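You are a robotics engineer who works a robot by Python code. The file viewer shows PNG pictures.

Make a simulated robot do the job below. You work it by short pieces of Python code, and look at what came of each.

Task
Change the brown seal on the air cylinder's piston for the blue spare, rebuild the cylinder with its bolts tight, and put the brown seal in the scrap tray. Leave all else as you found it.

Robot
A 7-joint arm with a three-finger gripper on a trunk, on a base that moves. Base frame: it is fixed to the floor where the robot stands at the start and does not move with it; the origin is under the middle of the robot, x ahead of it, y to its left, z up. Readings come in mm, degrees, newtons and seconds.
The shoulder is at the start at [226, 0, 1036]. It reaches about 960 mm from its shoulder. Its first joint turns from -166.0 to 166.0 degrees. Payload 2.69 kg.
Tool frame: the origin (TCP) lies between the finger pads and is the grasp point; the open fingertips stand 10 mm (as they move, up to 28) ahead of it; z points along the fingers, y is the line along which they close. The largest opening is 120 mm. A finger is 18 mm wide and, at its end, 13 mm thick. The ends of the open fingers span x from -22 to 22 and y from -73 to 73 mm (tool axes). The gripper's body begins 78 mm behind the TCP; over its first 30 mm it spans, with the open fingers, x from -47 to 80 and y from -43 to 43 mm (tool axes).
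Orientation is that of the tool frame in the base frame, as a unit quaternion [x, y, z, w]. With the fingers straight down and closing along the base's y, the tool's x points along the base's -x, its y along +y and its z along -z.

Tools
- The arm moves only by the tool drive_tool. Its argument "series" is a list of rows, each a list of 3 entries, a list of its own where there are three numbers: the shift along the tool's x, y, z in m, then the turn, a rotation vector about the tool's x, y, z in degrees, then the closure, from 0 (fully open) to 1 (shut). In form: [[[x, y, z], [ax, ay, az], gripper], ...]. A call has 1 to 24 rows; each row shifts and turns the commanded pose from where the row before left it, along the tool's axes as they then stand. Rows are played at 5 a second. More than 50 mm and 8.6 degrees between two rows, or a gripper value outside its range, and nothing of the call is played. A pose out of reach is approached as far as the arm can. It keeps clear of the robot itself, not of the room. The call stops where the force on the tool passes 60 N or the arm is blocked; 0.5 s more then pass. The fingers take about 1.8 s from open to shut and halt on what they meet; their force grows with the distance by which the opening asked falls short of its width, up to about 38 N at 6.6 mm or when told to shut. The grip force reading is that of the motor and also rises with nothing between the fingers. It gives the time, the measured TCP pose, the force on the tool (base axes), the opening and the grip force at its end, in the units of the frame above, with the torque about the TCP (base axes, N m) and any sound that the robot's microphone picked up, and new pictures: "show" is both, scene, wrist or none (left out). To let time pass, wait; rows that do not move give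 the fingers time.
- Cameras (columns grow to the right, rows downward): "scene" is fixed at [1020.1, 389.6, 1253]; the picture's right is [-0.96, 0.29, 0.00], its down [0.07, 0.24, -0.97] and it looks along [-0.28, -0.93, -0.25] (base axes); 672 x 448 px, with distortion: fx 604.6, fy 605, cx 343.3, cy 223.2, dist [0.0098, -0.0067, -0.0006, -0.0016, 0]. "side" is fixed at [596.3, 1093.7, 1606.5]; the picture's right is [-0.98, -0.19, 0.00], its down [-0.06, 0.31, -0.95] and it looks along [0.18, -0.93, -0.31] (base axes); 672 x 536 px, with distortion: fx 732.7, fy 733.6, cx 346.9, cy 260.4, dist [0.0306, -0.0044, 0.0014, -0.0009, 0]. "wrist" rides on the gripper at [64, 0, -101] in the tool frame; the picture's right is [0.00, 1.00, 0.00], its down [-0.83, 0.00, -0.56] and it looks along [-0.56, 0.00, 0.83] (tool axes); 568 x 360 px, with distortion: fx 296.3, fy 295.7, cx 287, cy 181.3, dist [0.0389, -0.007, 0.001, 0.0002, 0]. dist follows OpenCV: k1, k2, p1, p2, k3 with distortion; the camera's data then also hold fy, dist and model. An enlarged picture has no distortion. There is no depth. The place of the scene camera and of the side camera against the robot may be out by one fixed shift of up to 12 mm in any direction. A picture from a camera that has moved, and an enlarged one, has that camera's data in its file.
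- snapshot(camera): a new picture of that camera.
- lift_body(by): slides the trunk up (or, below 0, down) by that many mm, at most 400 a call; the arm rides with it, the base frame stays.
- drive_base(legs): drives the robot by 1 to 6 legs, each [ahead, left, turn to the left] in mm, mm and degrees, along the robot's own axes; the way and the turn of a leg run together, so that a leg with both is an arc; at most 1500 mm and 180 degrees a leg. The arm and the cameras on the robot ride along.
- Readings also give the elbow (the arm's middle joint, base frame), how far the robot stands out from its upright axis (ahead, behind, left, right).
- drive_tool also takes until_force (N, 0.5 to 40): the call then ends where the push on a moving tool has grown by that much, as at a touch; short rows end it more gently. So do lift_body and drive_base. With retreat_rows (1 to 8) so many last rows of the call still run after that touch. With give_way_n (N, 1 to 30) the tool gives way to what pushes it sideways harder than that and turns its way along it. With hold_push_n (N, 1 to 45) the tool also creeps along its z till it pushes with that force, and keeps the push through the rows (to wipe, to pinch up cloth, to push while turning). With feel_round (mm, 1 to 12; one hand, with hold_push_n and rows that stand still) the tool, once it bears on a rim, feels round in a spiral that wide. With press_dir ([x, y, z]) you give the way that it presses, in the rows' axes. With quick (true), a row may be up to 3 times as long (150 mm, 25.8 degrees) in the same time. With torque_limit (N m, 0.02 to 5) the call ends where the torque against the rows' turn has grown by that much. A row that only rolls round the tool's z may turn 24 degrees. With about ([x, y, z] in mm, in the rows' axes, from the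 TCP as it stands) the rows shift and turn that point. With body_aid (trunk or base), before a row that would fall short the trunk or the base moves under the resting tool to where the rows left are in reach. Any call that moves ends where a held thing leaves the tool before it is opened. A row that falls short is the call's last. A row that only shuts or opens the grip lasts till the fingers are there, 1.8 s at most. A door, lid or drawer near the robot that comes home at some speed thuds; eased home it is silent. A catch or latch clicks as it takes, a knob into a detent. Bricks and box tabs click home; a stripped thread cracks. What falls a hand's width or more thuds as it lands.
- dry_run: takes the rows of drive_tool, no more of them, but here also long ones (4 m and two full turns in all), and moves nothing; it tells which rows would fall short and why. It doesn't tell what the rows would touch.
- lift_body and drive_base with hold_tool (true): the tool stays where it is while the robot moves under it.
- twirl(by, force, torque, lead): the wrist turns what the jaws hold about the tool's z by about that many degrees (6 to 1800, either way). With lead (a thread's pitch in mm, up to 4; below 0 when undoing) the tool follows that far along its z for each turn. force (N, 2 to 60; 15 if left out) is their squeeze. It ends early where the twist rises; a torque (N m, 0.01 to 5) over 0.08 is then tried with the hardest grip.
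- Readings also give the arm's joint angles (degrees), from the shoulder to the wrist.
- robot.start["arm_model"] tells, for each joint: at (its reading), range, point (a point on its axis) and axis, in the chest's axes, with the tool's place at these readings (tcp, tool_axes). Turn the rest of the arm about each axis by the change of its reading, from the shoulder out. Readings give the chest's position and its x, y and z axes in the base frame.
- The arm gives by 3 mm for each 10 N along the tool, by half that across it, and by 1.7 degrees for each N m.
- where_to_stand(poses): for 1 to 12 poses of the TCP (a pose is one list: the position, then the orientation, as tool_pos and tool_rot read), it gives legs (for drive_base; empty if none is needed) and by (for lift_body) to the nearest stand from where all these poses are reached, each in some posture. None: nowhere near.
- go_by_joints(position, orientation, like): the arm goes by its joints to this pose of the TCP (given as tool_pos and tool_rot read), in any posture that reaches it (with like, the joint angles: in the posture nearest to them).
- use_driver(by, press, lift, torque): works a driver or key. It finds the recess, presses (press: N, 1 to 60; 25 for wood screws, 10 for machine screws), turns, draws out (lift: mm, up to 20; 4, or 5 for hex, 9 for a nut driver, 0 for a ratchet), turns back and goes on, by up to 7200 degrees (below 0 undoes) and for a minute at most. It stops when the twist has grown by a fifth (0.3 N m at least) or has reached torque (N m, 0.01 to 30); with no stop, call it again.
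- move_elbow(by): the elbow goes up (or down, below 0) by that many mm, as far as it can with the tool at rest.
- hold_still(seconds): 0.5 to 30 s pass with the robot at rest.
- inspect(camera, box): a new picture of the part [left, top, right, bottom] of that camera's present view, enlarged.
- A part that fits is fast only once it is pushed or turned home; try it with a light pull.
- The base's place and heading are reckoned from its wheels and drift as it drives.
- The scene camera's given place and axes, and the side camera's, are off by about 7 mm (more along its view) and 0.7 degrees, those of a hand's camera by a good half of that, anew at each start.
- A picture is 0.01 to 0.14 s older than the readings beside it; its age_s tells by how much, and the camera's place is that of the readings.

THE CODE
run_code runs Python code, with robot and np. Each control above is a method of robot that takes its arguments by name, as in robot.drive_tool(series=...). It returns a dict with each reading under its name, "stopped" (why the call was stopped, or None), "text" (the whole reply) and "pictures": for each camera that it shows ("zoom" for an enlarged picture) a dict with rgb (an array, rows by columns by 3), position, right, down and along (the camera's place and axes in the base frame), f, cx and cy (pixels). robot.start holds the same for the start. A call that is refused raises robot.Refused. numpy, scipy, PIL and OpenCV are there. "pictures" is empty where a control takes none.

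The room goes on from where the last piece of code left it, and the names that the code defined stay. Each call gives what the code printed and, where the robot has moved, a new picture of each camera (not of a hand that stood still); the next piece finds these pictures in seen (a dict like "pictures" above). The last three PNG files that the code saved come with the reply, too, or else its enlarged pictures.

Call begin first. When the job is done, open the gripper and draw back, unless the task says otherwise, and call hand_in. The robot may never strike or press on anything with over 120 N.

Request:
begin()

```text
The code runs in /workdir/runs/start0.
time_s: 0.0
tool_pos: [656.6, -7.9, 1068.2]
tool_rot: [0.001, 1.0, 0.0, 0.0]
ft_force: [0.7, 0.3, -0.1]
ft_torque: [-0.02, -0.01, 0.02]
finger_gap: 119.9
grip_force: 0.0
joint angles: [-51.5, 103.7, 59.9, 102.2, 68.3, 115.2, 120.6]
elbow: [468.1, 249.7, 1137.6]
trunk travel left (down, up): [-613.0, 0.0]
robot x, y, heading: [-1.7, -1.8, 0.1]
stands out: [706.0, 306.0, 323.0, 306.0]
chest position: [125.8, -0.5, 1035.9]
chest axes: [[1.0, 0.0, 0.0], [0.0, 1.0, 0.0], [0.0, 0.0, 1.0]]
at 0 s; pictures: scene, wrist, side
```

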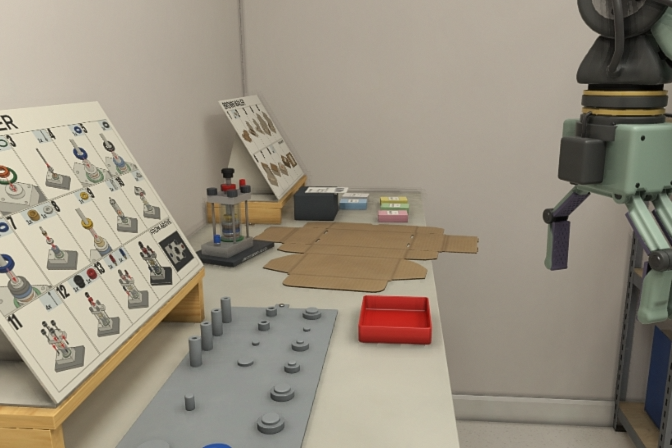

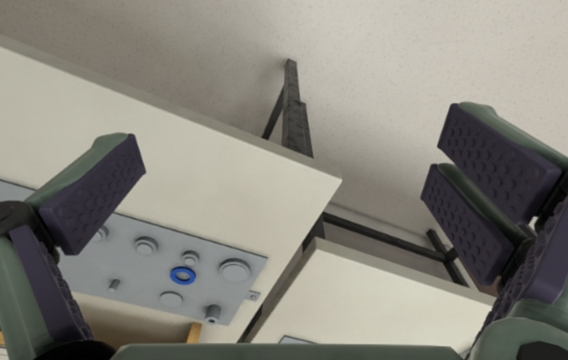

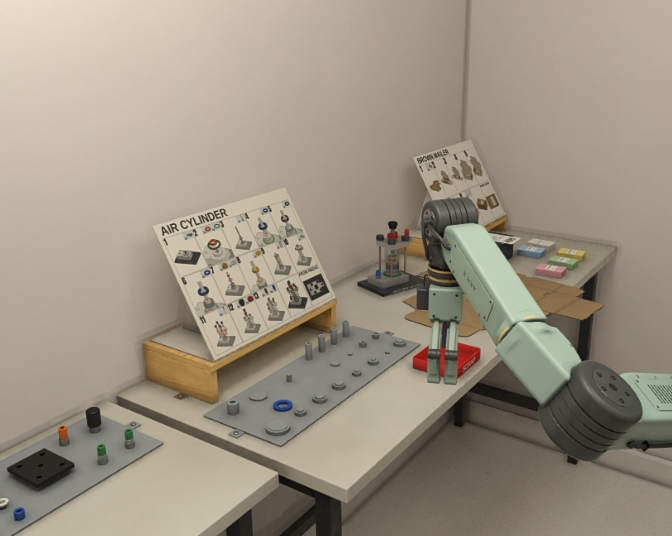

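```python
from PIL import Image
import cv2, json
print(robot.start.keys())
print(robot.start['arm_model'])
def save(p,name):
    Image.fromarray(np.asarray(p['rgb']).astype(np.uint8)).save(name)
r=robot.inspect(camera='side',box=[150,180,340,370]); save(r['pictures']['zoom'],'a.png'); print(r['text'])
r=robot.inspect(camera='scene',box=[0,90,210,400]); save(r['pictures']['zoom'],'b.png')
r=robot.inspect(camera='scene',box=[180,155,290,275]); save(r['pictures']['zoom'],'c.png')
print({k:(v if k!='rgb' else v.shape) for k,v in r['pictures']['zoom'].items()})
```

```text
dict_keys(['stopped', 'text', 'time_s', 'tool_pos', 'tool_rot', 'ft_force', 'ft_torque', 'finger_gap', 'grip_force', 'joint angles', 'elbow', 'trunk travel left (down, up)', 'robot x, y, heading', 'stands out', 'chest position', 'chest axes', 'pictures', 'arm_model'])
{'at': [-51.46, 103.73, 59.95, 102.21, 68.26, 115.16, 120.62], 'range': [[-164.0, 164.0], [-66.0, 124.0], [-147.0, 147.0], [2.0, 147.0], [-164.0, 164.0], [-115.0, 115.0], [-172.0, 172.0]], 'point': [[100.0, 0.0, 100.0], [100.0, 0.0, 0.0], [165.4, 82.1, 25.6], [339.1, 251.2, 102.6], [417.7, 183.0, 163.4], [530.6, -7.6, 267.5], [530.6, -7.6, 197.5]], 'axis': [[0.0, 0.0, -1.0], [0.7822, -0.623, 0.0], [0.6052, 0.7599, 0.2374], [0.5197, -0.1513, -0.8408], [0.4614, -0.7786, 0.4253], [0.8604, 0.5096, -0.0004], [-0.0003, -0.0003, -1.0]], 'slides': [False, False, False, False, False, False, False], 'tcp': [530.5, -7.6, 32.1], 'tool_axes': [[-1.0, -0.0004, 0.0003], [-0.0004, 1.0, -0.0003], [-0.0003, -0.0003, -1.0]]}
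2.84 times; it has an f, cx and cy of its own
{'position': array([1020.1,  389.6, 1253. ]), 'right': array([-0.9561,  0.2932,  0.    ]), 'down': array([ 0.0738,  0.2405, -0.9678]), 'along': array([-0.2837, -0.9253, -0.2516]), 'f': 2260.5, 'cx': 740.1, 'cy': 254.5, 'age_s': 0.025, 'rgb': (448, 672, 3)}
at 0 s; pictures: a.png, b.png, c.png
```

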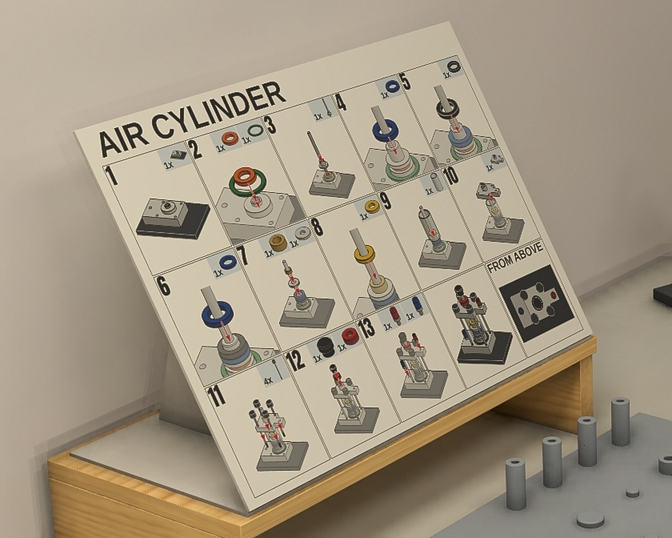

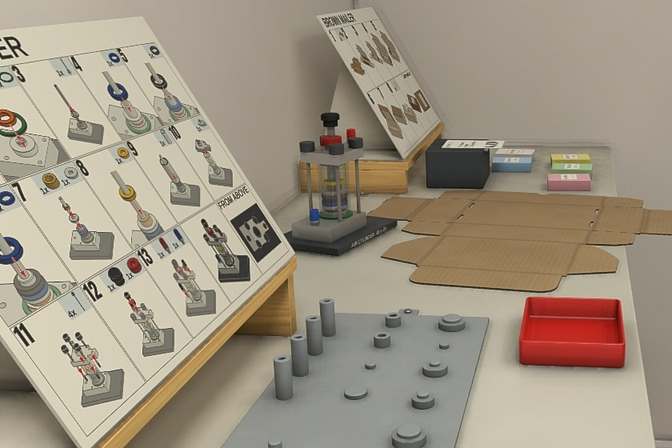

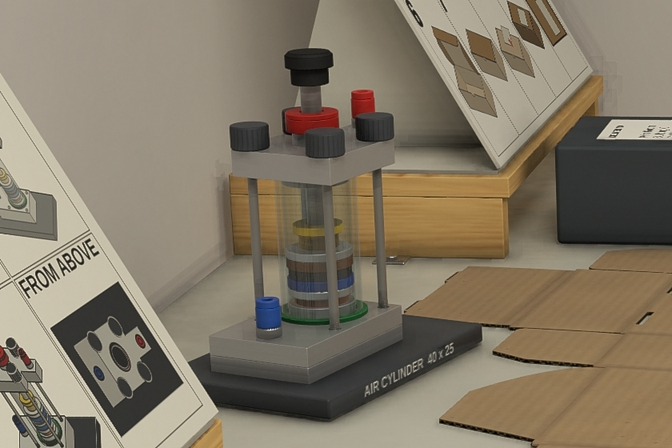

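```python
def zoom(cam,box,name):
    r=robot.inspect(camera=cam,box=box); p=r['pictures']['zoom']; save(p,name); return p
zoom('side',[160,210,245,290],'a.png')
zoom('side',[225,195,310,275],'b.png')
zoom('side',[185,270,270,350],'c.png')
```

```text
at 0 s; pictures: a.png, b.png, c.png
```

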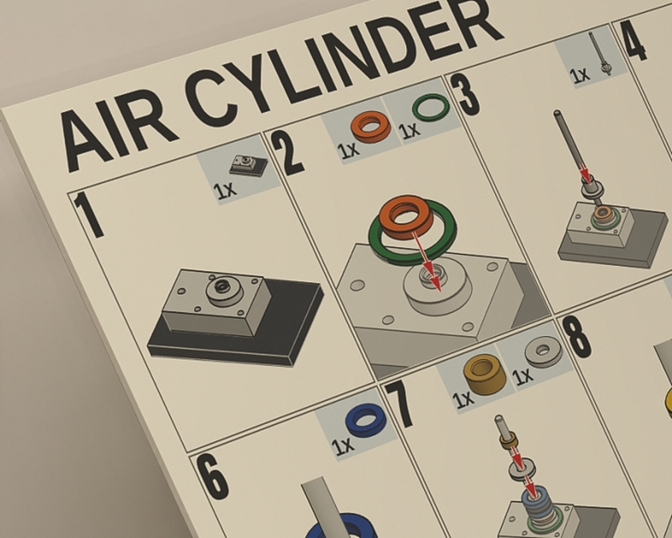

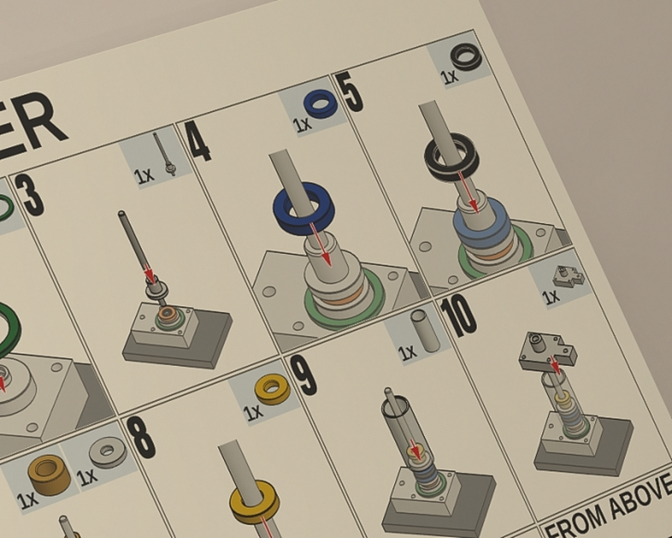

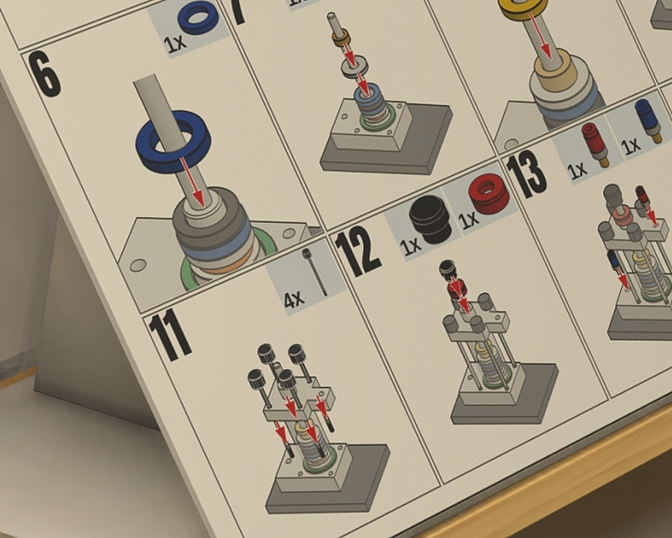

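```python
zoom('side',[250,240,335,325],'a.png')
zoom('side',[350,212,435,300],'b.png')
zoom('side',[195,310,435,455],'c.png')
```

```text
at 0 s; pictures: a.png, b.png, c.png
```

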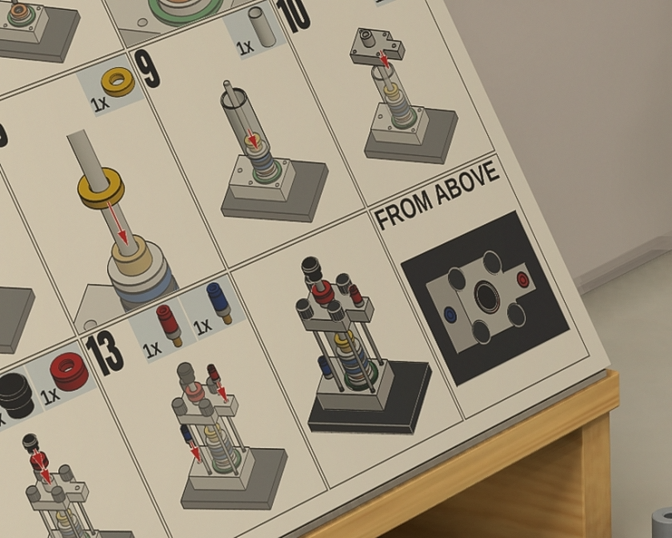

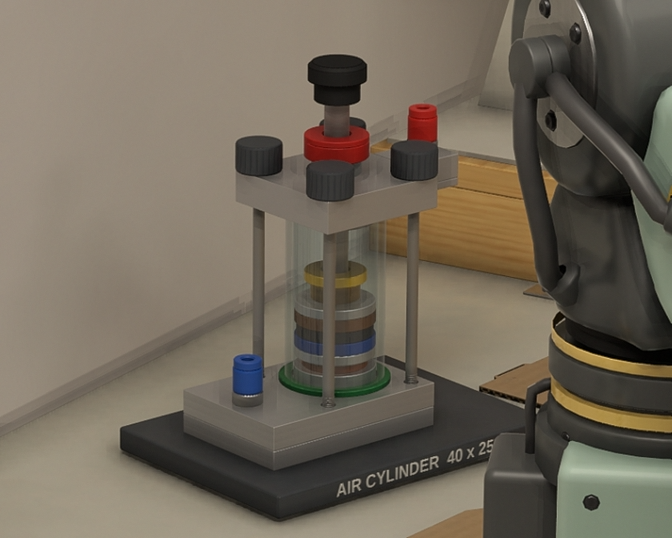

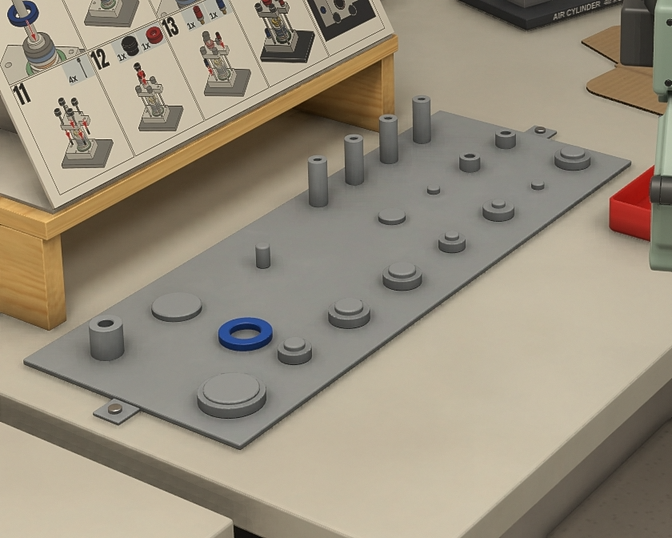

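```python
from scipy.spatial.transform import Rotation as Rot
np.set_printoptions(precision=2,suppress=True,linewidth=160)
S=robot.start['pictures']
for k in S: print(k,{a:(b if a!='rgb' else b.shape) for a,b in S[k].items()})
def ray(p,u,v):
    fx=p['f']; fy=p.get('fy',fx)
    if 'dist' in p and p['dist'] is not None:
        K=np.array([[fx,0,p['cx']],[0,fy,p['cy']],[0,0,1.]])
        x,y=cv2.undistortPoints(np.array([[[u,v]]],float),K,np.array(p['dist'],float))[0,0]
    else: x,y=(u-p['cx'])/fx,(v-p['cy'])/fy
    d=x*np.array(p['right'])+y*np.array(p['down'])+np.array(p['along'])
    return np.array(p['position'],float),d/np.linalg.norm(d)
def tri(rays):
    A=np.zeros((3,3));b=np.zeros(3)
    for o,d in rays:
        M=np.eye(3)-np.outer(d,d);A+=M;b+=M@o
    X=np.linalg.solve(A,b)
    return X,[float(np.linalg.norm(np.cross(X-o,d))) for o,d in rays]
def onz(p,u,v,z):
    o,d=ray(p,u,v); return o+d*(z-o[2])/d[2]
def proj(p,X):
    X=np.atleast_2d(X)-np.array(p['position'])
    c=np.stack([X@np.array(p['right']),X@np.array(p['down']),X@np.array(p['along'])],1)
    fx=p['f']; fy=p.get('fy',fx)
    K=np.array([[fx,0,p['cx']],[0,fy,p['cy']],[0,0,1.]])
    d=np.array(p['dist'],float) if p.get('dist') is not None else np.zeros(5)
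    return cv2.projectPoints(c,np.zeros(3),np.zeros(3),K,d)[0][:,0]
pc=zoom('scene',[180,155,290,275],'c.png'); ps=zoom('side',[350,212,435,300],'b.png')
for n,a,b in [('knob top',(308,52),(337,61)),('blue fit',(267,299),(248,358)),('red fit',(362,92),(422,107)),('boltA',(249,126),(258,142)),('boltB',(325,131),(330,166)),('boltC',(375,117),(414,146)),('base corner',(330,420),(277,520))]:
    print(n,tri([ray(pc,*a),ray(ps,*b)]))
for n,a,b in [('post1',(194,338),(307.5,343)),('post4',(225,298),(346,322)),('mat corner',(338,309),(420,344)),('peg',(189,397),(289,376)),('tray',(432,327),(452,366))]:
    print(n,tri([ray(S['scene'],*a),ray(S['side'],*b)]))
```

```text
scene {'position': array([1020.1,  389.6, 1253. ]), 'right': array([-0.96,  0.29,  0.  ]), 'down': array([ 0.07,  0.24, -0.97]), 'along': array([-0.28, -0.93, -0.25]), 'f': 604.6, 'cx': 343.3, 'cy': 223.2, 'fy': 605.0, 'dist': array([ 0.01, -0.01, -0.  , -0.  ,  0.  ]), 'model': 'radial', 'age_s': 0.025, 'rgb': (448, 672, 3)}
wrist {'position': array([ 591.5,   -9.7, 1168.9]), 'right': array([-0.,  1., -0.]), 'down': array([0.83, 0.  , 0.56]), 'along': array([ 0.56,  0.  , -0.83]), 'f': 296.3, 'cx': 287.0, 'cy': 181.3, 'fy': 295.7, 'dist': array([ 0.04, -0.01,  0.  ,  0.  ,  0.  ]), 'model': 'radial', 'age_s': 0.028, 'rgb': (360, 568, 3)}
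side {'position': array([ 596.3, 1093.7, 1606.5]), 'right': array([-0.98, -0.19,  0.  ]), 'down': array([-0.06,  0.31, -0.95]), 'along': array([ 0.18, -0.93, -0.31]), 'f': 732.7, 'cx': 346.9, 'cy': 260.4, 'fy': 733.6, 'dist': array([ 0.03, -0.  ,  0.  , -0.  ,  0.  ]), 'model': 'radial', 'age_s': 0.03, 'rgb': (536, 672, 3)}
knob top (array([  865.35, -1061.92,  1016.25]), [2.0890590520486167, 2.08905905204889])
blue fit (array([  902.88, -1026.16,   866.66]), [3.918029742862118, 3.9180297428618176])
red fit (array([  826.55, -1106.54,   981.14]), [2.9586969199502557, 2.958696919950375])
boltA (array([  904.91, -1064.79,   970.41]), [2.7275529907148464, 2.7275529907149556])
boltB (array([  862.11, -1017.75,   973.77]), [2.7689799823683487, 2.7689799823683354])
boltC (array([  825.05, -1060.04,   973.29]), [3.4579128953745175, 3.4579128953741938])
base corner (array([ 875.72, -944.45,  810.58]), [5.095790209112716, 5.095790209112804])
post1 (array([ 989.88, -461.26,  868.82]), [4.228029483309924, 4.22802948330969])
post4 (array([ 927.25, -624.13,  861.39]), [3.0674274540098314, 3.0674274540099513])
mat corner (array([ 731.72, -585.71,  832.81]), [3.8136941286130748, 3.813694128613073])
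peg (array([1004.67, -342.68,  840.75]), [3.5257334910752003, 3.525733491075535])
tray (array([ 643.89, -382.06,  876.82]), [6.3599517296238925, 6.359951729623914])
at 0 s; pictures: c.png, b.png
```

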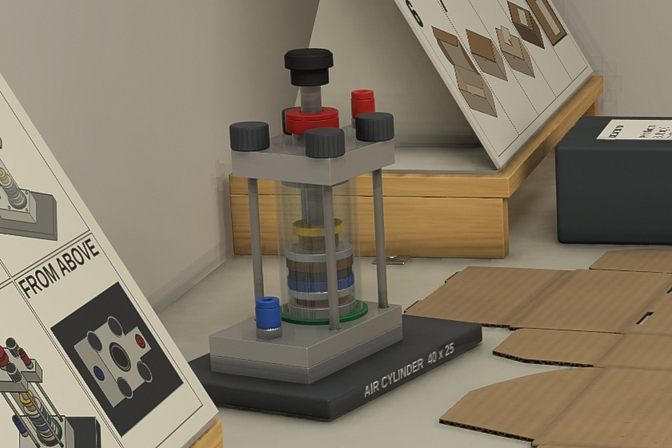

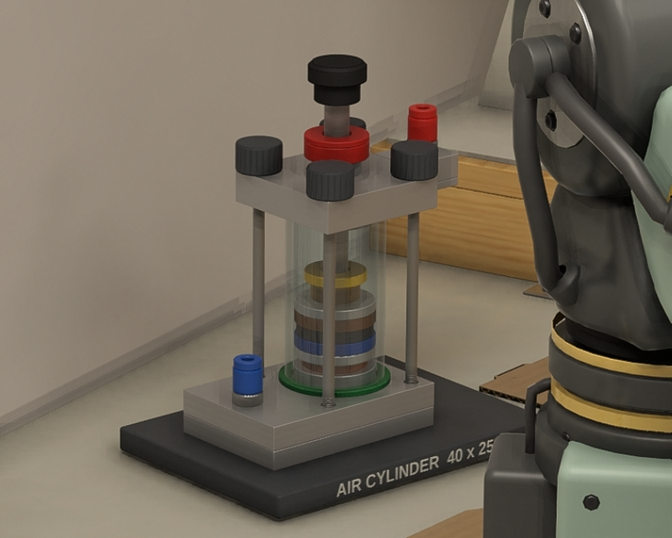

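```python
def topview(p,z,x0,x1,y0,y1,res,name=None,grid=100):
    # picture: up=+x, left=+y
    xs=np.arange(x1,x0,-res); ys=np.arange(y1,y0,-res)
    XX,YY=np.meshgrid(xs,ys,indexing='ij')
    P=np.stack([XX.ravel(),YY.ravel(),np.full(XX.size,z)],1)
    X=P-np.array(p['position'])
    c=np.stack([X@np.array(p['right']),X@np.array(p['down']),X@np.array(p['along'])],1)
    x=c[:,0]/c[:,2]; y=c[:,1]/c[:,2]
    d=np.array(p['dist'],float) if p.get('dist') is not None else np.zeros(5)
    r2=x*x+y*y; k=1+d[0]*r2+d[1]*r2**2
    xd=x*k+2*d[2]*x*y+d[3]*(r2+2*x*x); yd=y*k+d[2]*(r2+2*y*y)+2*d[3]*x*y
    u=p['f']*xd+p['cx']; v=p.get('fy',p['f'])*yd+p['cy']
    u[(c[:,2]<1)|(r2>2.5)]=-10
    im=cv2.remap(np.asarray(p['rgb']).astype(np.uint8),u.reshape(XX.shape).astype(np.float32),v.reshape(XX.shape).astype(np.float32),cv2.INTER_CUBIC)
    if grid:
        for gx in np.arange(np.ceil(x0/grid)*grid,x1,grid):
            r=int(round((x1-gx)/res)); cv2.line(im,(0,r),(12,r),(255,255,0),1); cv2.putText(im,str(int(gx)),(14,r+4),0,0.35,(255,255,0),1)
            for gy in np.arange(np.ceil(y0/grid)*grid,y1,grid):
                cc=int(round((y1-gy)/res)); cv2.circle(im,(cc,r),1,(255,0,255),-1)
        for gy in np.arange(np.ceil(y0/grid)*grid,y1,grid):
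            cc=int(round((y1-gy)/res)); cv2.line(im,(cc,0),(cc,12),(255,255,0),1); cv2.putText(im,str(int(gy)),(cc-15,24),0,0.35,(255,255,0),1)
    if name: Image.fromarray(im).save(name)
    return im
topview(S['side'],825,0,1500,-1800,400,2,'a.png',200);
topview(S['scene'],825,0,1500,-1800,400,2,'b.png',200);
for n,a,b in [('tab corner',(342,179),(347,503))]:
    print(n,tri([ray(S['wrist'],342,179),ray(S['side'],347,488)]))
print(tri([ray(S['wrist'],182,274),ray(S['side'],282.5,405)]))
```

```text
tab corner (array([794.21,  59.37, 859.7 ]), [0.2889674452832728, 0.28896744528341867])
(array([ 969.29, -171.57,  867.04]), [2.5156247218692442, 2.515624721869121])
at 0 s; pictures: a.png, b.png
```

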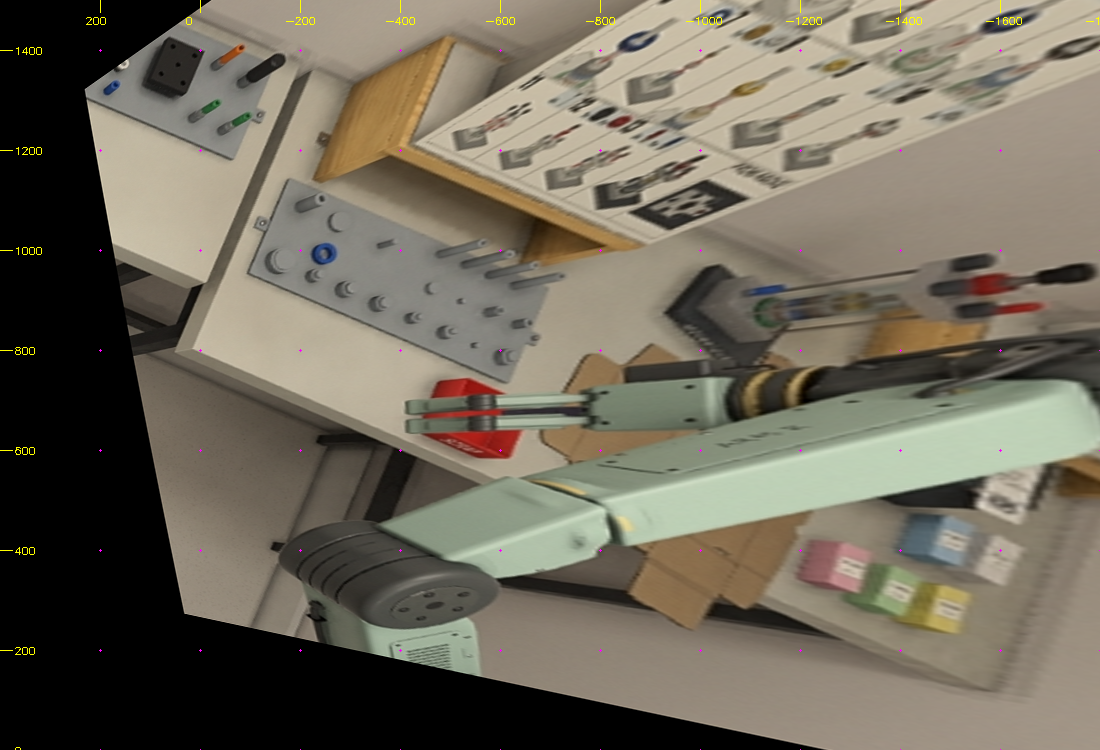

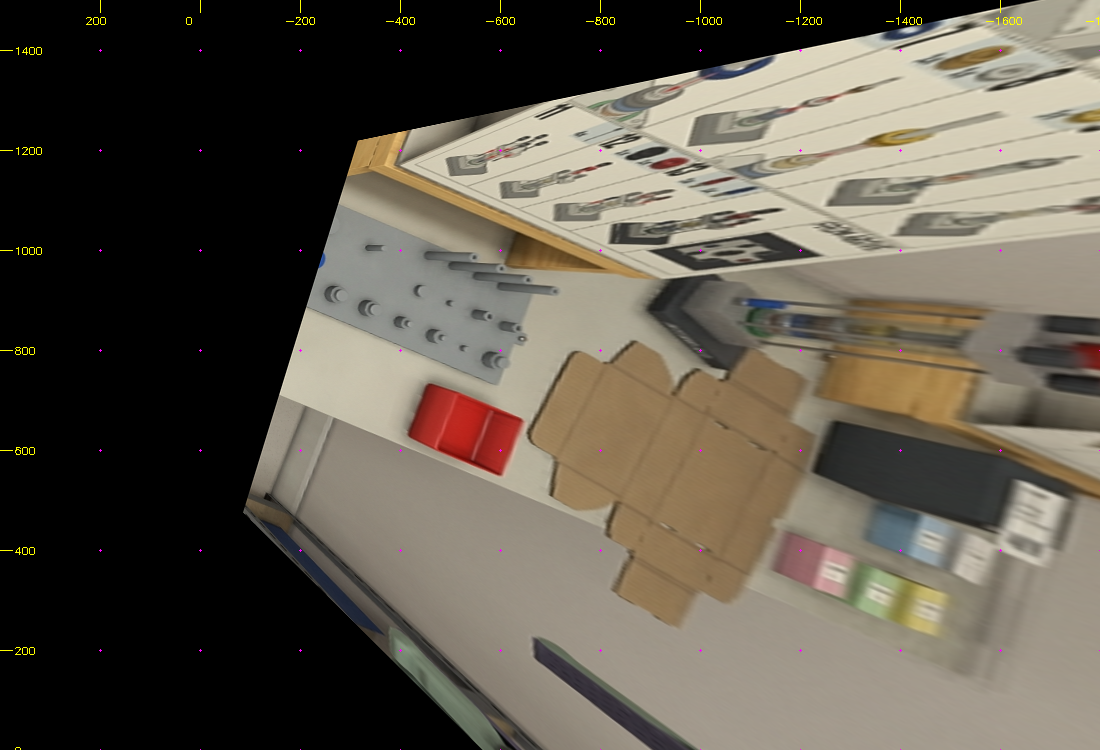

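```python
AM=robot.start['arm_model']
AT=np.array(AM['at']); PT=np.array(AM['point']); AX=np.array(AM['axis']); RNG=np.array(AM['range'])
AX=AX/np.linalg.norm(AX,axis=1)[:,None]
def fk(q):
    R=np.eye(3); t=np.zeros(3); pts=[]
    for i in range(7):
        pts.append(R@PT[i]+t)
        Ri=Rot.from_rotvec(AX[i]*np.radians(q[i]-AT[i])).as_matrix()
        t=R@(PT[i]-Ri@PT[i])+t; R=R@Ri
    return R@np.array(AM['tcp'])+t, R@np.array(AM['tool_axes']).T, np.array(pts)
print(fk(np.zeros(7)))
last=robot.start
def upd(r):
    global last; last=r; return r
def pose(r=None):
    r=r or last
    return np.array(r['tool_pos'],float),Rot.from_quat(r['tool_rot']).as_matrix()
def brief(r=None):
    r=r or last
    print('t',r['time_s'],'pos',r['tool_pos'],'z',pose(r)[1][:,2].round(3).tolist(),'F',r['ft_force'],'T',r['ft_torque'],'gap',r['finger_gap'],'gf',r['grip_force'],'stop',r['stopped'])
    print('   q',r['joint angles'],'elbow',r['elbow'],'trunk',r['trunk travel left (down, up)'])
    for l in r['text'].split('\n'):
        if not any(l.startswith(k) for k in ['time_s','tool_pos','tool_rot','ft_','finger_gap','grip_force','joint angles','elbow','trunk travel','robot x','stands out','chest','at ']): print('   >>',l)
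def Rdown(yaw,tilt=0):
    # yaw: heading of the tool's -x (camera looks that way); tilt>0 leans fingers toward that heading
    R0=np.array([[-1,0,0],[0,1,0],[0,0,-1.]])
    return Rot.from_euler('z',yaw,degrees=True).as_matrix()@Rot.from_euler('y',-tilt,degrees=True).as_matrix()@R0
def rows_to(p0,R0,p1,R1,g,step=40,astep=8,n=None):
    rv=Rot.from_matrix(R0.T@R1).as_rotvec(); ang=np.degrees(np.linalg.norm(rv))
    n=n or int(max(1,np.ceil(np.linalg.norm(p1-p0)/step),np.ceil(ang/astep)))
    rows=[]
    for i in range(n):
        Ri=R0@Rot.from_rotvec(rv*i/n).as_matrix()
        rows.append([(Ri.T@(p1-p0)/n/1000).tolist(),np.degrees(rv/n).tolist(),float(g)])
    return rows
G=0.0
p,R=pose()
rows=rows_to(p,R,np.array([680,-200,1080.]),Rdown(-35),0)
print(robot.dry_run(series=rows)['text'])
topview(S['wrist'],855,500,1300,-500,400,1.25,'a.png',100);
```

```text
(array([  99.89,    0.06, -955.33]), array([[-1., -0.,  0.],
       [-0.,  1.,  0.],
       [-0.,  0., -1.]]), array([[ 100.  ,    0.  ,  100.  ],
       [ 100.  ,    0.  ,    0.  ],
       [  99.96,   -0.01, -108.04],
       [ 135.26,    0.04, -359.93],
       [  99.92,   -0.01, -475.16],
       [  99.92,    0.03, -719.93],
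       [  99.93,    0.  , -789.93]]))
every row is in reach
at 0 s; pictures: scene, wrist, side, a.png
```

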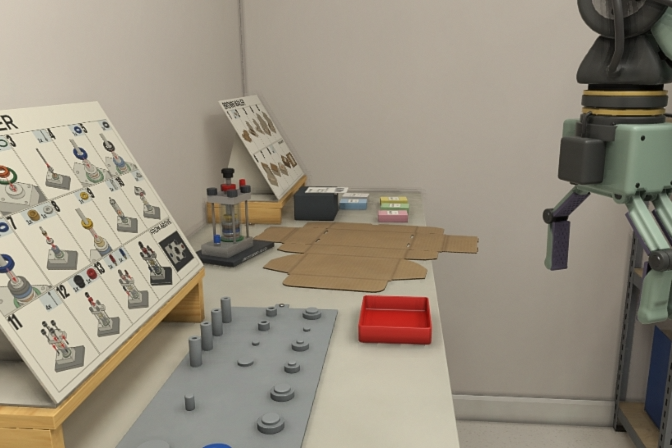

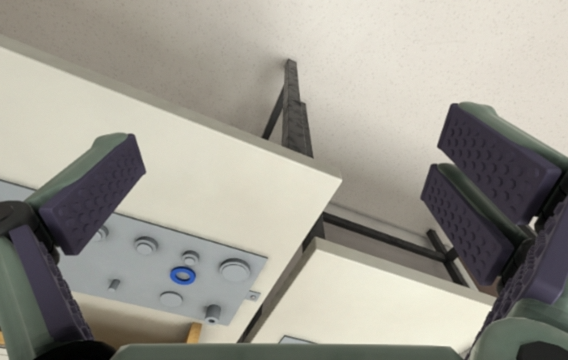

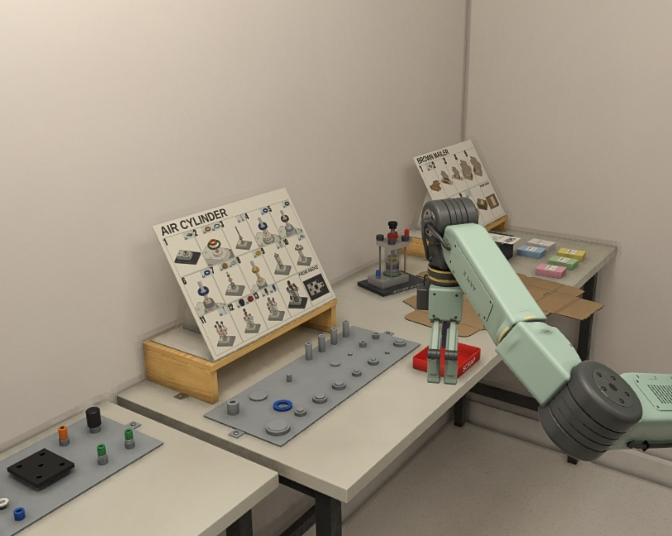

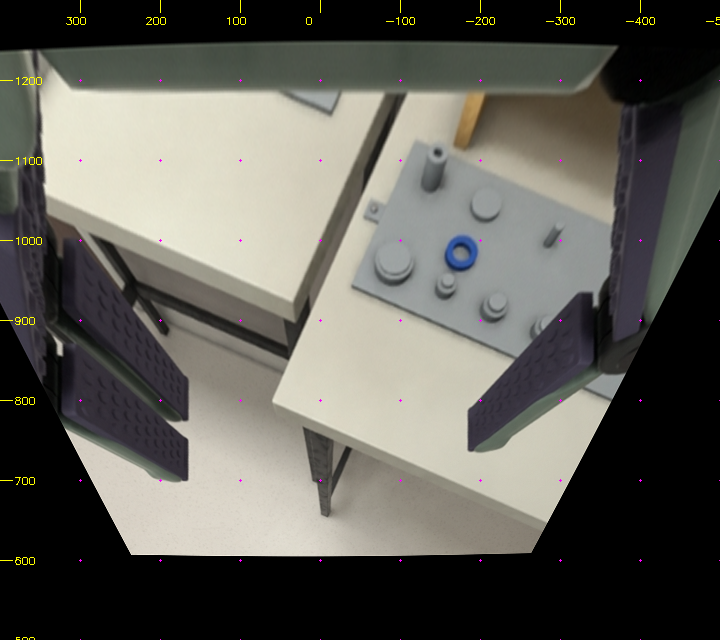

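```python
def play(rows,**kw):
    r=None
    for i in range(0,len(rows),24):
        r=upd(robot.drive_tool(series=rows[i:i+24],**kw))
        if r['stopped']: break
    return r
def move(p1,R1=None,g=None,step=40,astep=8,n=None,**kw):
    global G
    p,R=pose()
    if R1 is None: R1=R
    if g is not None: G=g
    return play(rows_to(p,R,np.array(p1,float),R1,G,step,astep,n),**kw)
def snap(cam='wrist'):
    return robot.snapshot(camera=cam)['pictures'][cam]
r=move([640,-380,1090],Rdown(-65,10)); brief()
W1=snap()
topview(W1,855,400,1300,-1300,-100,1.5,'a.png',100);
```

```text
t 2.5 pos [641.1, -380.9, 1090.9] z [0.069, -0.155, -0.986] F [-0.3, 0.1, -1.2] T [0.04, -0.01, 0.01] gap 119.9 gf 0.1 stop None
   q [-2.4, 111.3, 70.3, 79.4, 74.3, 102.7, 161.4] elbow [557.8, -20.4, 1178.1] trunk [-613.0, 0.0]
   >> joints allow a turn about the tool's z of: [10.0, -330.0]
at 2 s; pictures: scene, wrist, side, a.png
```

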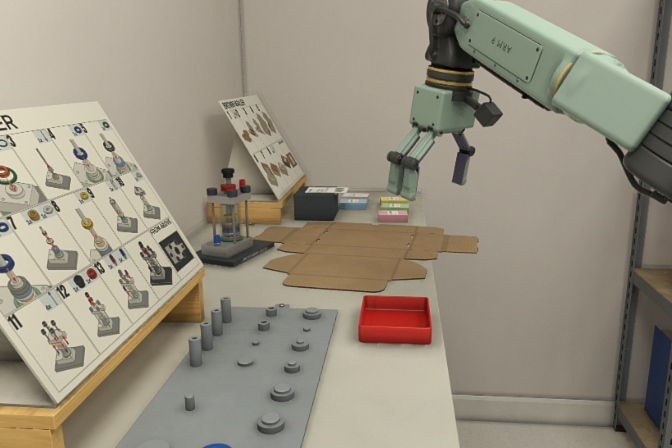

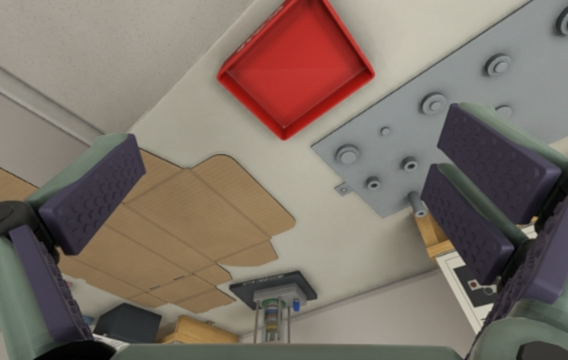

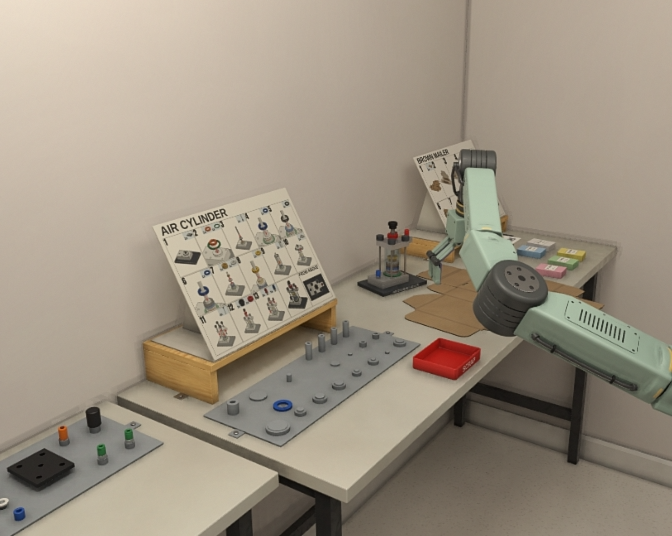

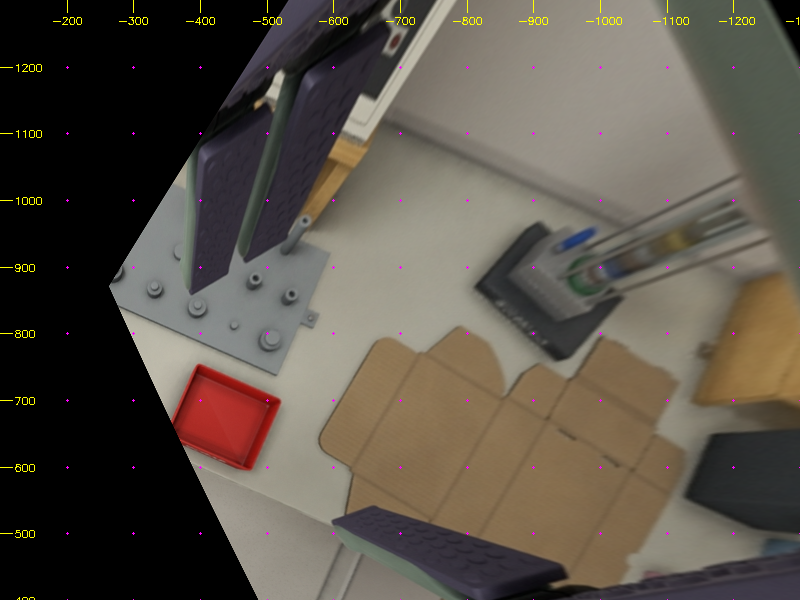

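```python
from scipy.optimize import least_squares
def ik(p,R,q0,free_roll=False,margin=1.0):
    def f(q):
        pp,RR,_=fk(q)
        if free_roll: e=(RR[:,2]-R[:,2])*300
        else: e=Rot.from_matrix(RR@R.T).as_rotvec()*300
        return np.r_[pp-p,e,0.002*(q-q0)]
    lo=RNG[:,0]+margin; hi=RNG[:,1]-margin
    s=least_squares(f,np.clip(q0,lo+.01,hi-.01),bounds=(lo,hi),max_nfev=60)
    return s.x,np.linalg.norm(s.fun[:6])
q0=np.array([-2.4,111.3,70.3,79.4,74.3,102.7,100])
for d in [350,400,450,500,550,600,650,700]:
    ok=[]
    for z in range(860,1200,20):
        q,e=ik(np.array([100+d,0,z-1036.]),Rdown(0),q0,True)
        if e<1: ok.append(z)
    print(d,ok[0] if ok else None,ok[-1] if ok else None)
print(tri([ray(W1,296,304),ray(ps,248,370)]))
print(tri([ray(W1,311,146),ray(S['side'],420,344)]))
```

```text
350 860 1180
400 860 1160
450 860 1160
500 860 1160
550 860 1160
600 860 1140
650 860 1120
700 860 980
(array([ 872.41, -825.71,  927.56]), [6.952624968967887, 6.952624968968281])
(array([ 726.42, -497.41,  878.46]), [1.9808851163205665, 1.9808851163204801])
at 2 s; pictures: none, as the robot has not moved
```

```python
r=move([430,-430,1090],Rdown(-65,-12)); brief()
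W2=snap()
topview(W2,0,-500,900,-1400,200,2.5,'a.png',200);
```

```text
t 4.2 pos [429.0, -428.0, 1089.6] z [-0.082, 0.187, -0.979] F [-0.1, -0.6, 0.1] T [-0.03, 0.0, 0.03] gap 119.9 gf 0.0 stop None
   q [19.1, 116.1, 75.7, 80.7, 57.0, 115.5, 135.1] elbow [518.1, -136.6, 1203.9] trunk [-613.0, 0.0]
   >> joints allow a turn about the tool's z of: [30.0, -310.0]
at 4 s; pictures: scene, wrist, side, a.png
```

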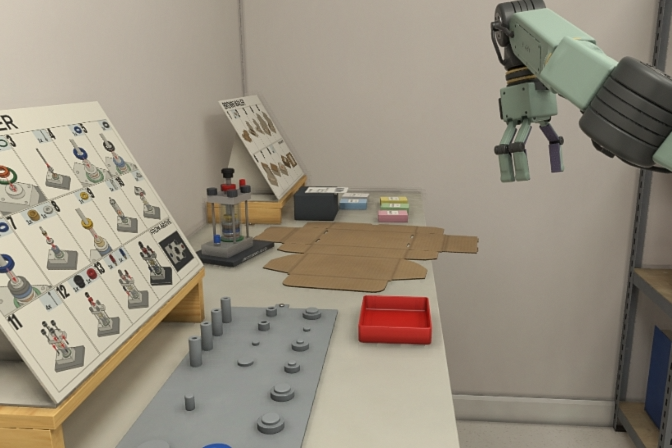

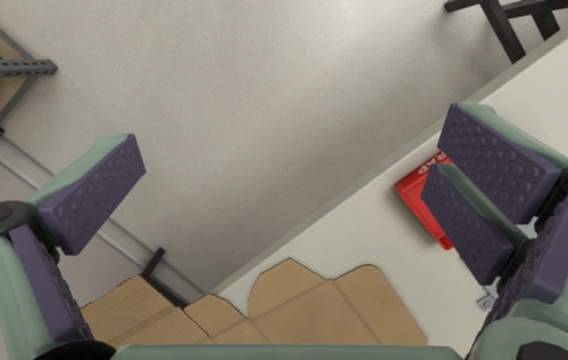

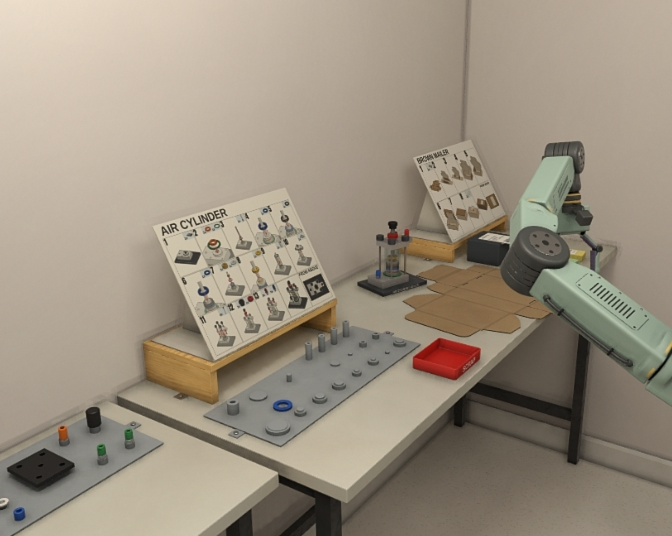

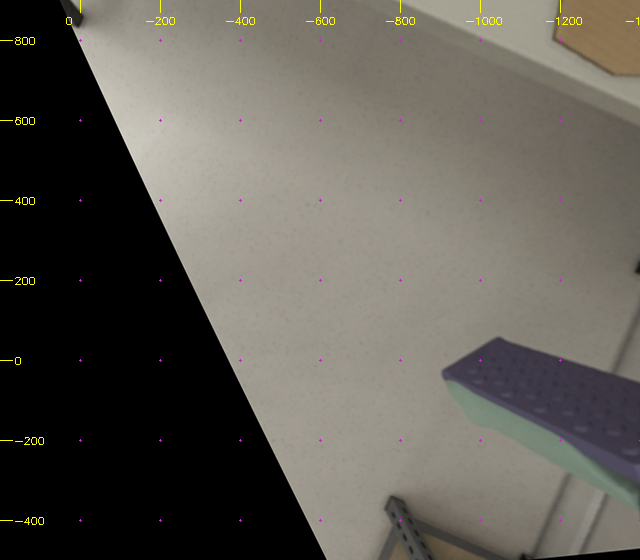

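```python
r=upd(robot.drive_base(legs=[[0,0,-24.5],[280,-270,0]])); brief(); print(r['robot x, y, heading'],r['stands out'])
r=upd(robot.drive_base(legs=[[90,0,0]])); brief(); print(r['robot x, y, heading'],r['stands out'],r['chest position'],r['chest axes'])
```

```text
t 8.4 pos [358.9, -925.2, 1089.0] z [-0.002, 0.203, -0.979] F [0.6, -0.6, -0.7] T [0.02, 0.0, 0.01] gap 119.9 gf 0.0 stop None
   q [19.0, 116.1, 75.6, 80.8, 56.9, 115.4, 135.1] elbow [559.4, -695.4, 1204.0] trunk [-612.0, 1.0]
[145.0, -358.6, -24.4] [589.0, 306.0, 306.0, 524.0]
t 9.8 pos [440.7, -959.9, 1089.8] z [-0.002, 0.203, -0.979] F [0.1, -0.2, -0.1] T [-0.01, 0.02, -0.02] gap 119.9 gf 0.0 stop None
   q [19.0, 116.1, 75.6, 80.8, 56.9, 115.4, 135.1] elbow [640.1, -730.9, 1201.0] trunk [-612.0, 1.0]
[224.8, -391.2, -24.4] [589.0, 306.0, 306.0, 523.0] [338.2, -446.1, 1035.0] [[0.9125, -0.4091, -0.0003], [0.4091, 0.9125, 0.0], [0.0003, -0.0002, 1.0]]
at 10 s; pictures: scene, wrist, side
```

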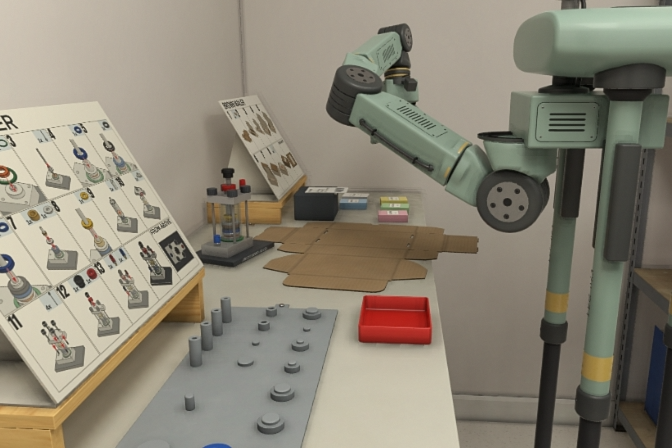

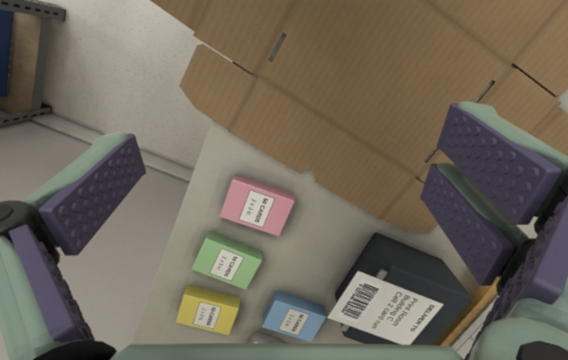

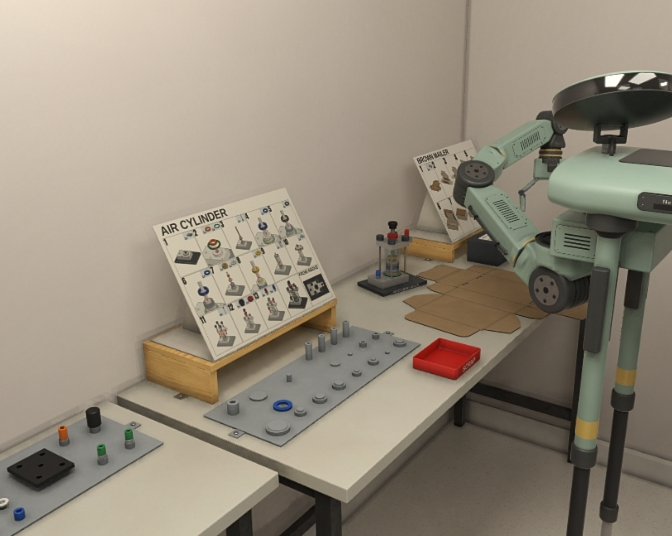

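```python
r=move([770,-830,1080],Rdown(-45,0)); brief()
W3=snap()
Z3=zoom('wrist',[190,120,390,350],'a.png')
```

```text
t 12.1 pos [770.9, -830.9, 1080.3] z [-0.006, -0.004, -1.0] F [-0.1, 0.5, -0.5] T [0.03, -0.02, 0.01] gap 119.9 gf 0.1 stop None
   q [-28.4, 110.8, 67.7, 90.2, 67.3, 110.4, 130.5] elbow [764.3, -496.4, 1176.6] trunk [-612.0, 1.0]
   >> joints allow a turn about the tool's z of: [40.0, -310.0]
at 12 s; pictures: scene, wrist, side, a.png
```

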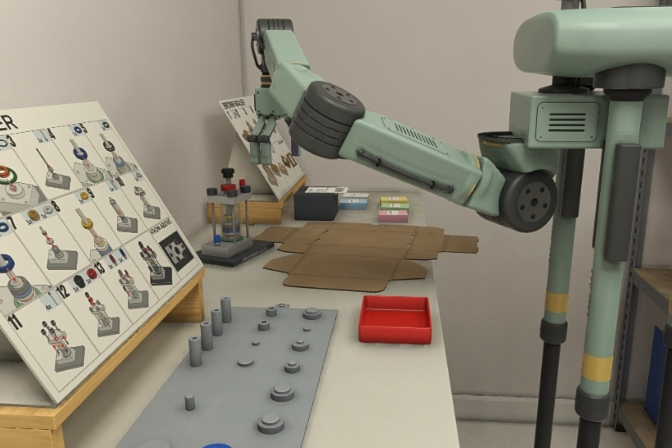

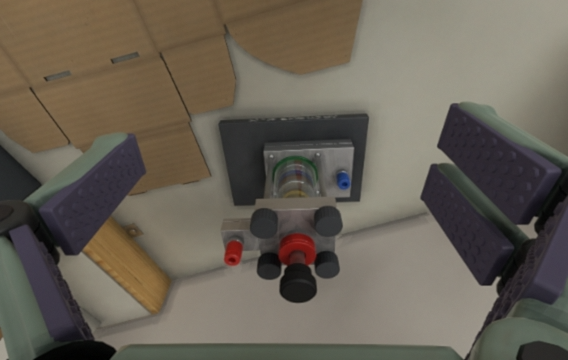

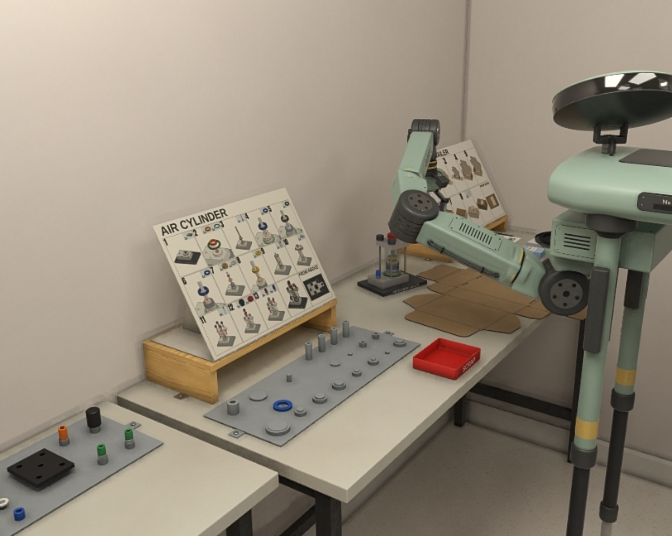

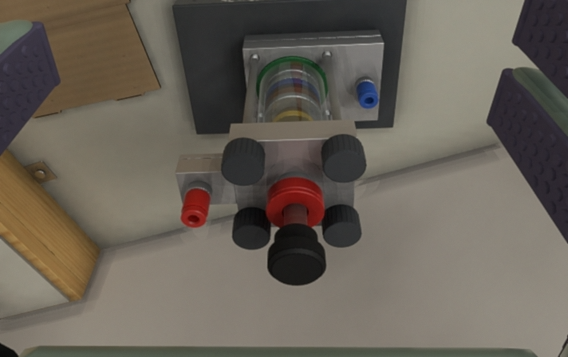

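```python
VIEWS={}
def look(X,half,name=None,cam='wrist',key=None):
    w=snap(cam); u,v=proj(w,np.array(X,float))[0]
    H,Wd=w['rgb'].shape[:2]
    hx=half*Wd/H
    u=min(max(u,hx),Wd-hx); v=min(max(v,half),H-half)
    p=robot.inspect(camera=cam,box=[int(u-hx),int(v-half),int(u+hx),int(v+half)])['pictures']['zoom']
    p['tp'],p['tR']=pose(); 
    if name: save(p,name)
    if key: VIEWS[key]=p
    return p
def camintool(p,r=None):
    tp,tR=pose(r)
    return tR.T@(p['position']-tp), tR.T@np.stack([p['right'],p['down'],p['along']],1)
print(camintool(W3)); print(camintool(S['wrist'],robot.start))
print(repr(W3['right']),W3['right'].tolist())
C0=np.array([860,-905,1000.])
look([865,-915,990],62,'a.png',key='v1')
r=move([790,-930,1085],Rdown(10,0)); brief()
look([865,-915,990],62,'b.png',key='v2')
r=move([830,-990,1085],Rdown(60,0)); brief()
look([865,-915,990],62,'c.png',key='v3')
```

```text
(array([ 64.99,  -1.22, -99.6 ]), array([[ 0.  , -0.83, -0.56],
       [ 1.  ,  0.  ,  0.  ],
       [-0.  , -0.56,  0.83]]))
(array([  65.1 ,   -1.93, -100.7 ]), array([[ 0.01, -0.83, -0.56],
       [ 1.  ,  0.01,  0.  ],
       [ 0.  , -0.56,  0.83]]))
array([ 0.7 ,  0.71, -0.01]) [0.7019, 0.7123, -0.0054]
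t 14.0 pos [789.4, -931.8, 1083.9] z [-0.001, 0.006, -1.0] F [0.1, -0.1, -0.7] T [0.02, 0.0, -0.04] gap 119.9 gf 0.1 stop None
   q [-10.7, 116.6, 81.6, 67.3, 67.7, 107.5, 84.0] elbow [734.2, -596.2, 1200.3] trunk [-612.0, 1.0]
   >> joints allow a turn about the tool's z of: [90.0, -260.0]
t 15.8 pos [830.4, -988.7, 1085.8] z [0.001, 0.003, -1.0] F [0.3, -0.6, 0.7] T [0.03, -0.04, -0.02] gap 119.9 gf 0.0 stop None
   q [5.9, 116.5, 92.4, 39.3, 71.0, 108.8, 48.2] elbow [694.1, -678.2, 1194.5] trunk [-612.0, 1.0]
   >> joints allow a turn about the tool's z of: [120.0, -220.0]
at 16 s; pictures: scene, wrist, side, a.png, b.png, c.png
```

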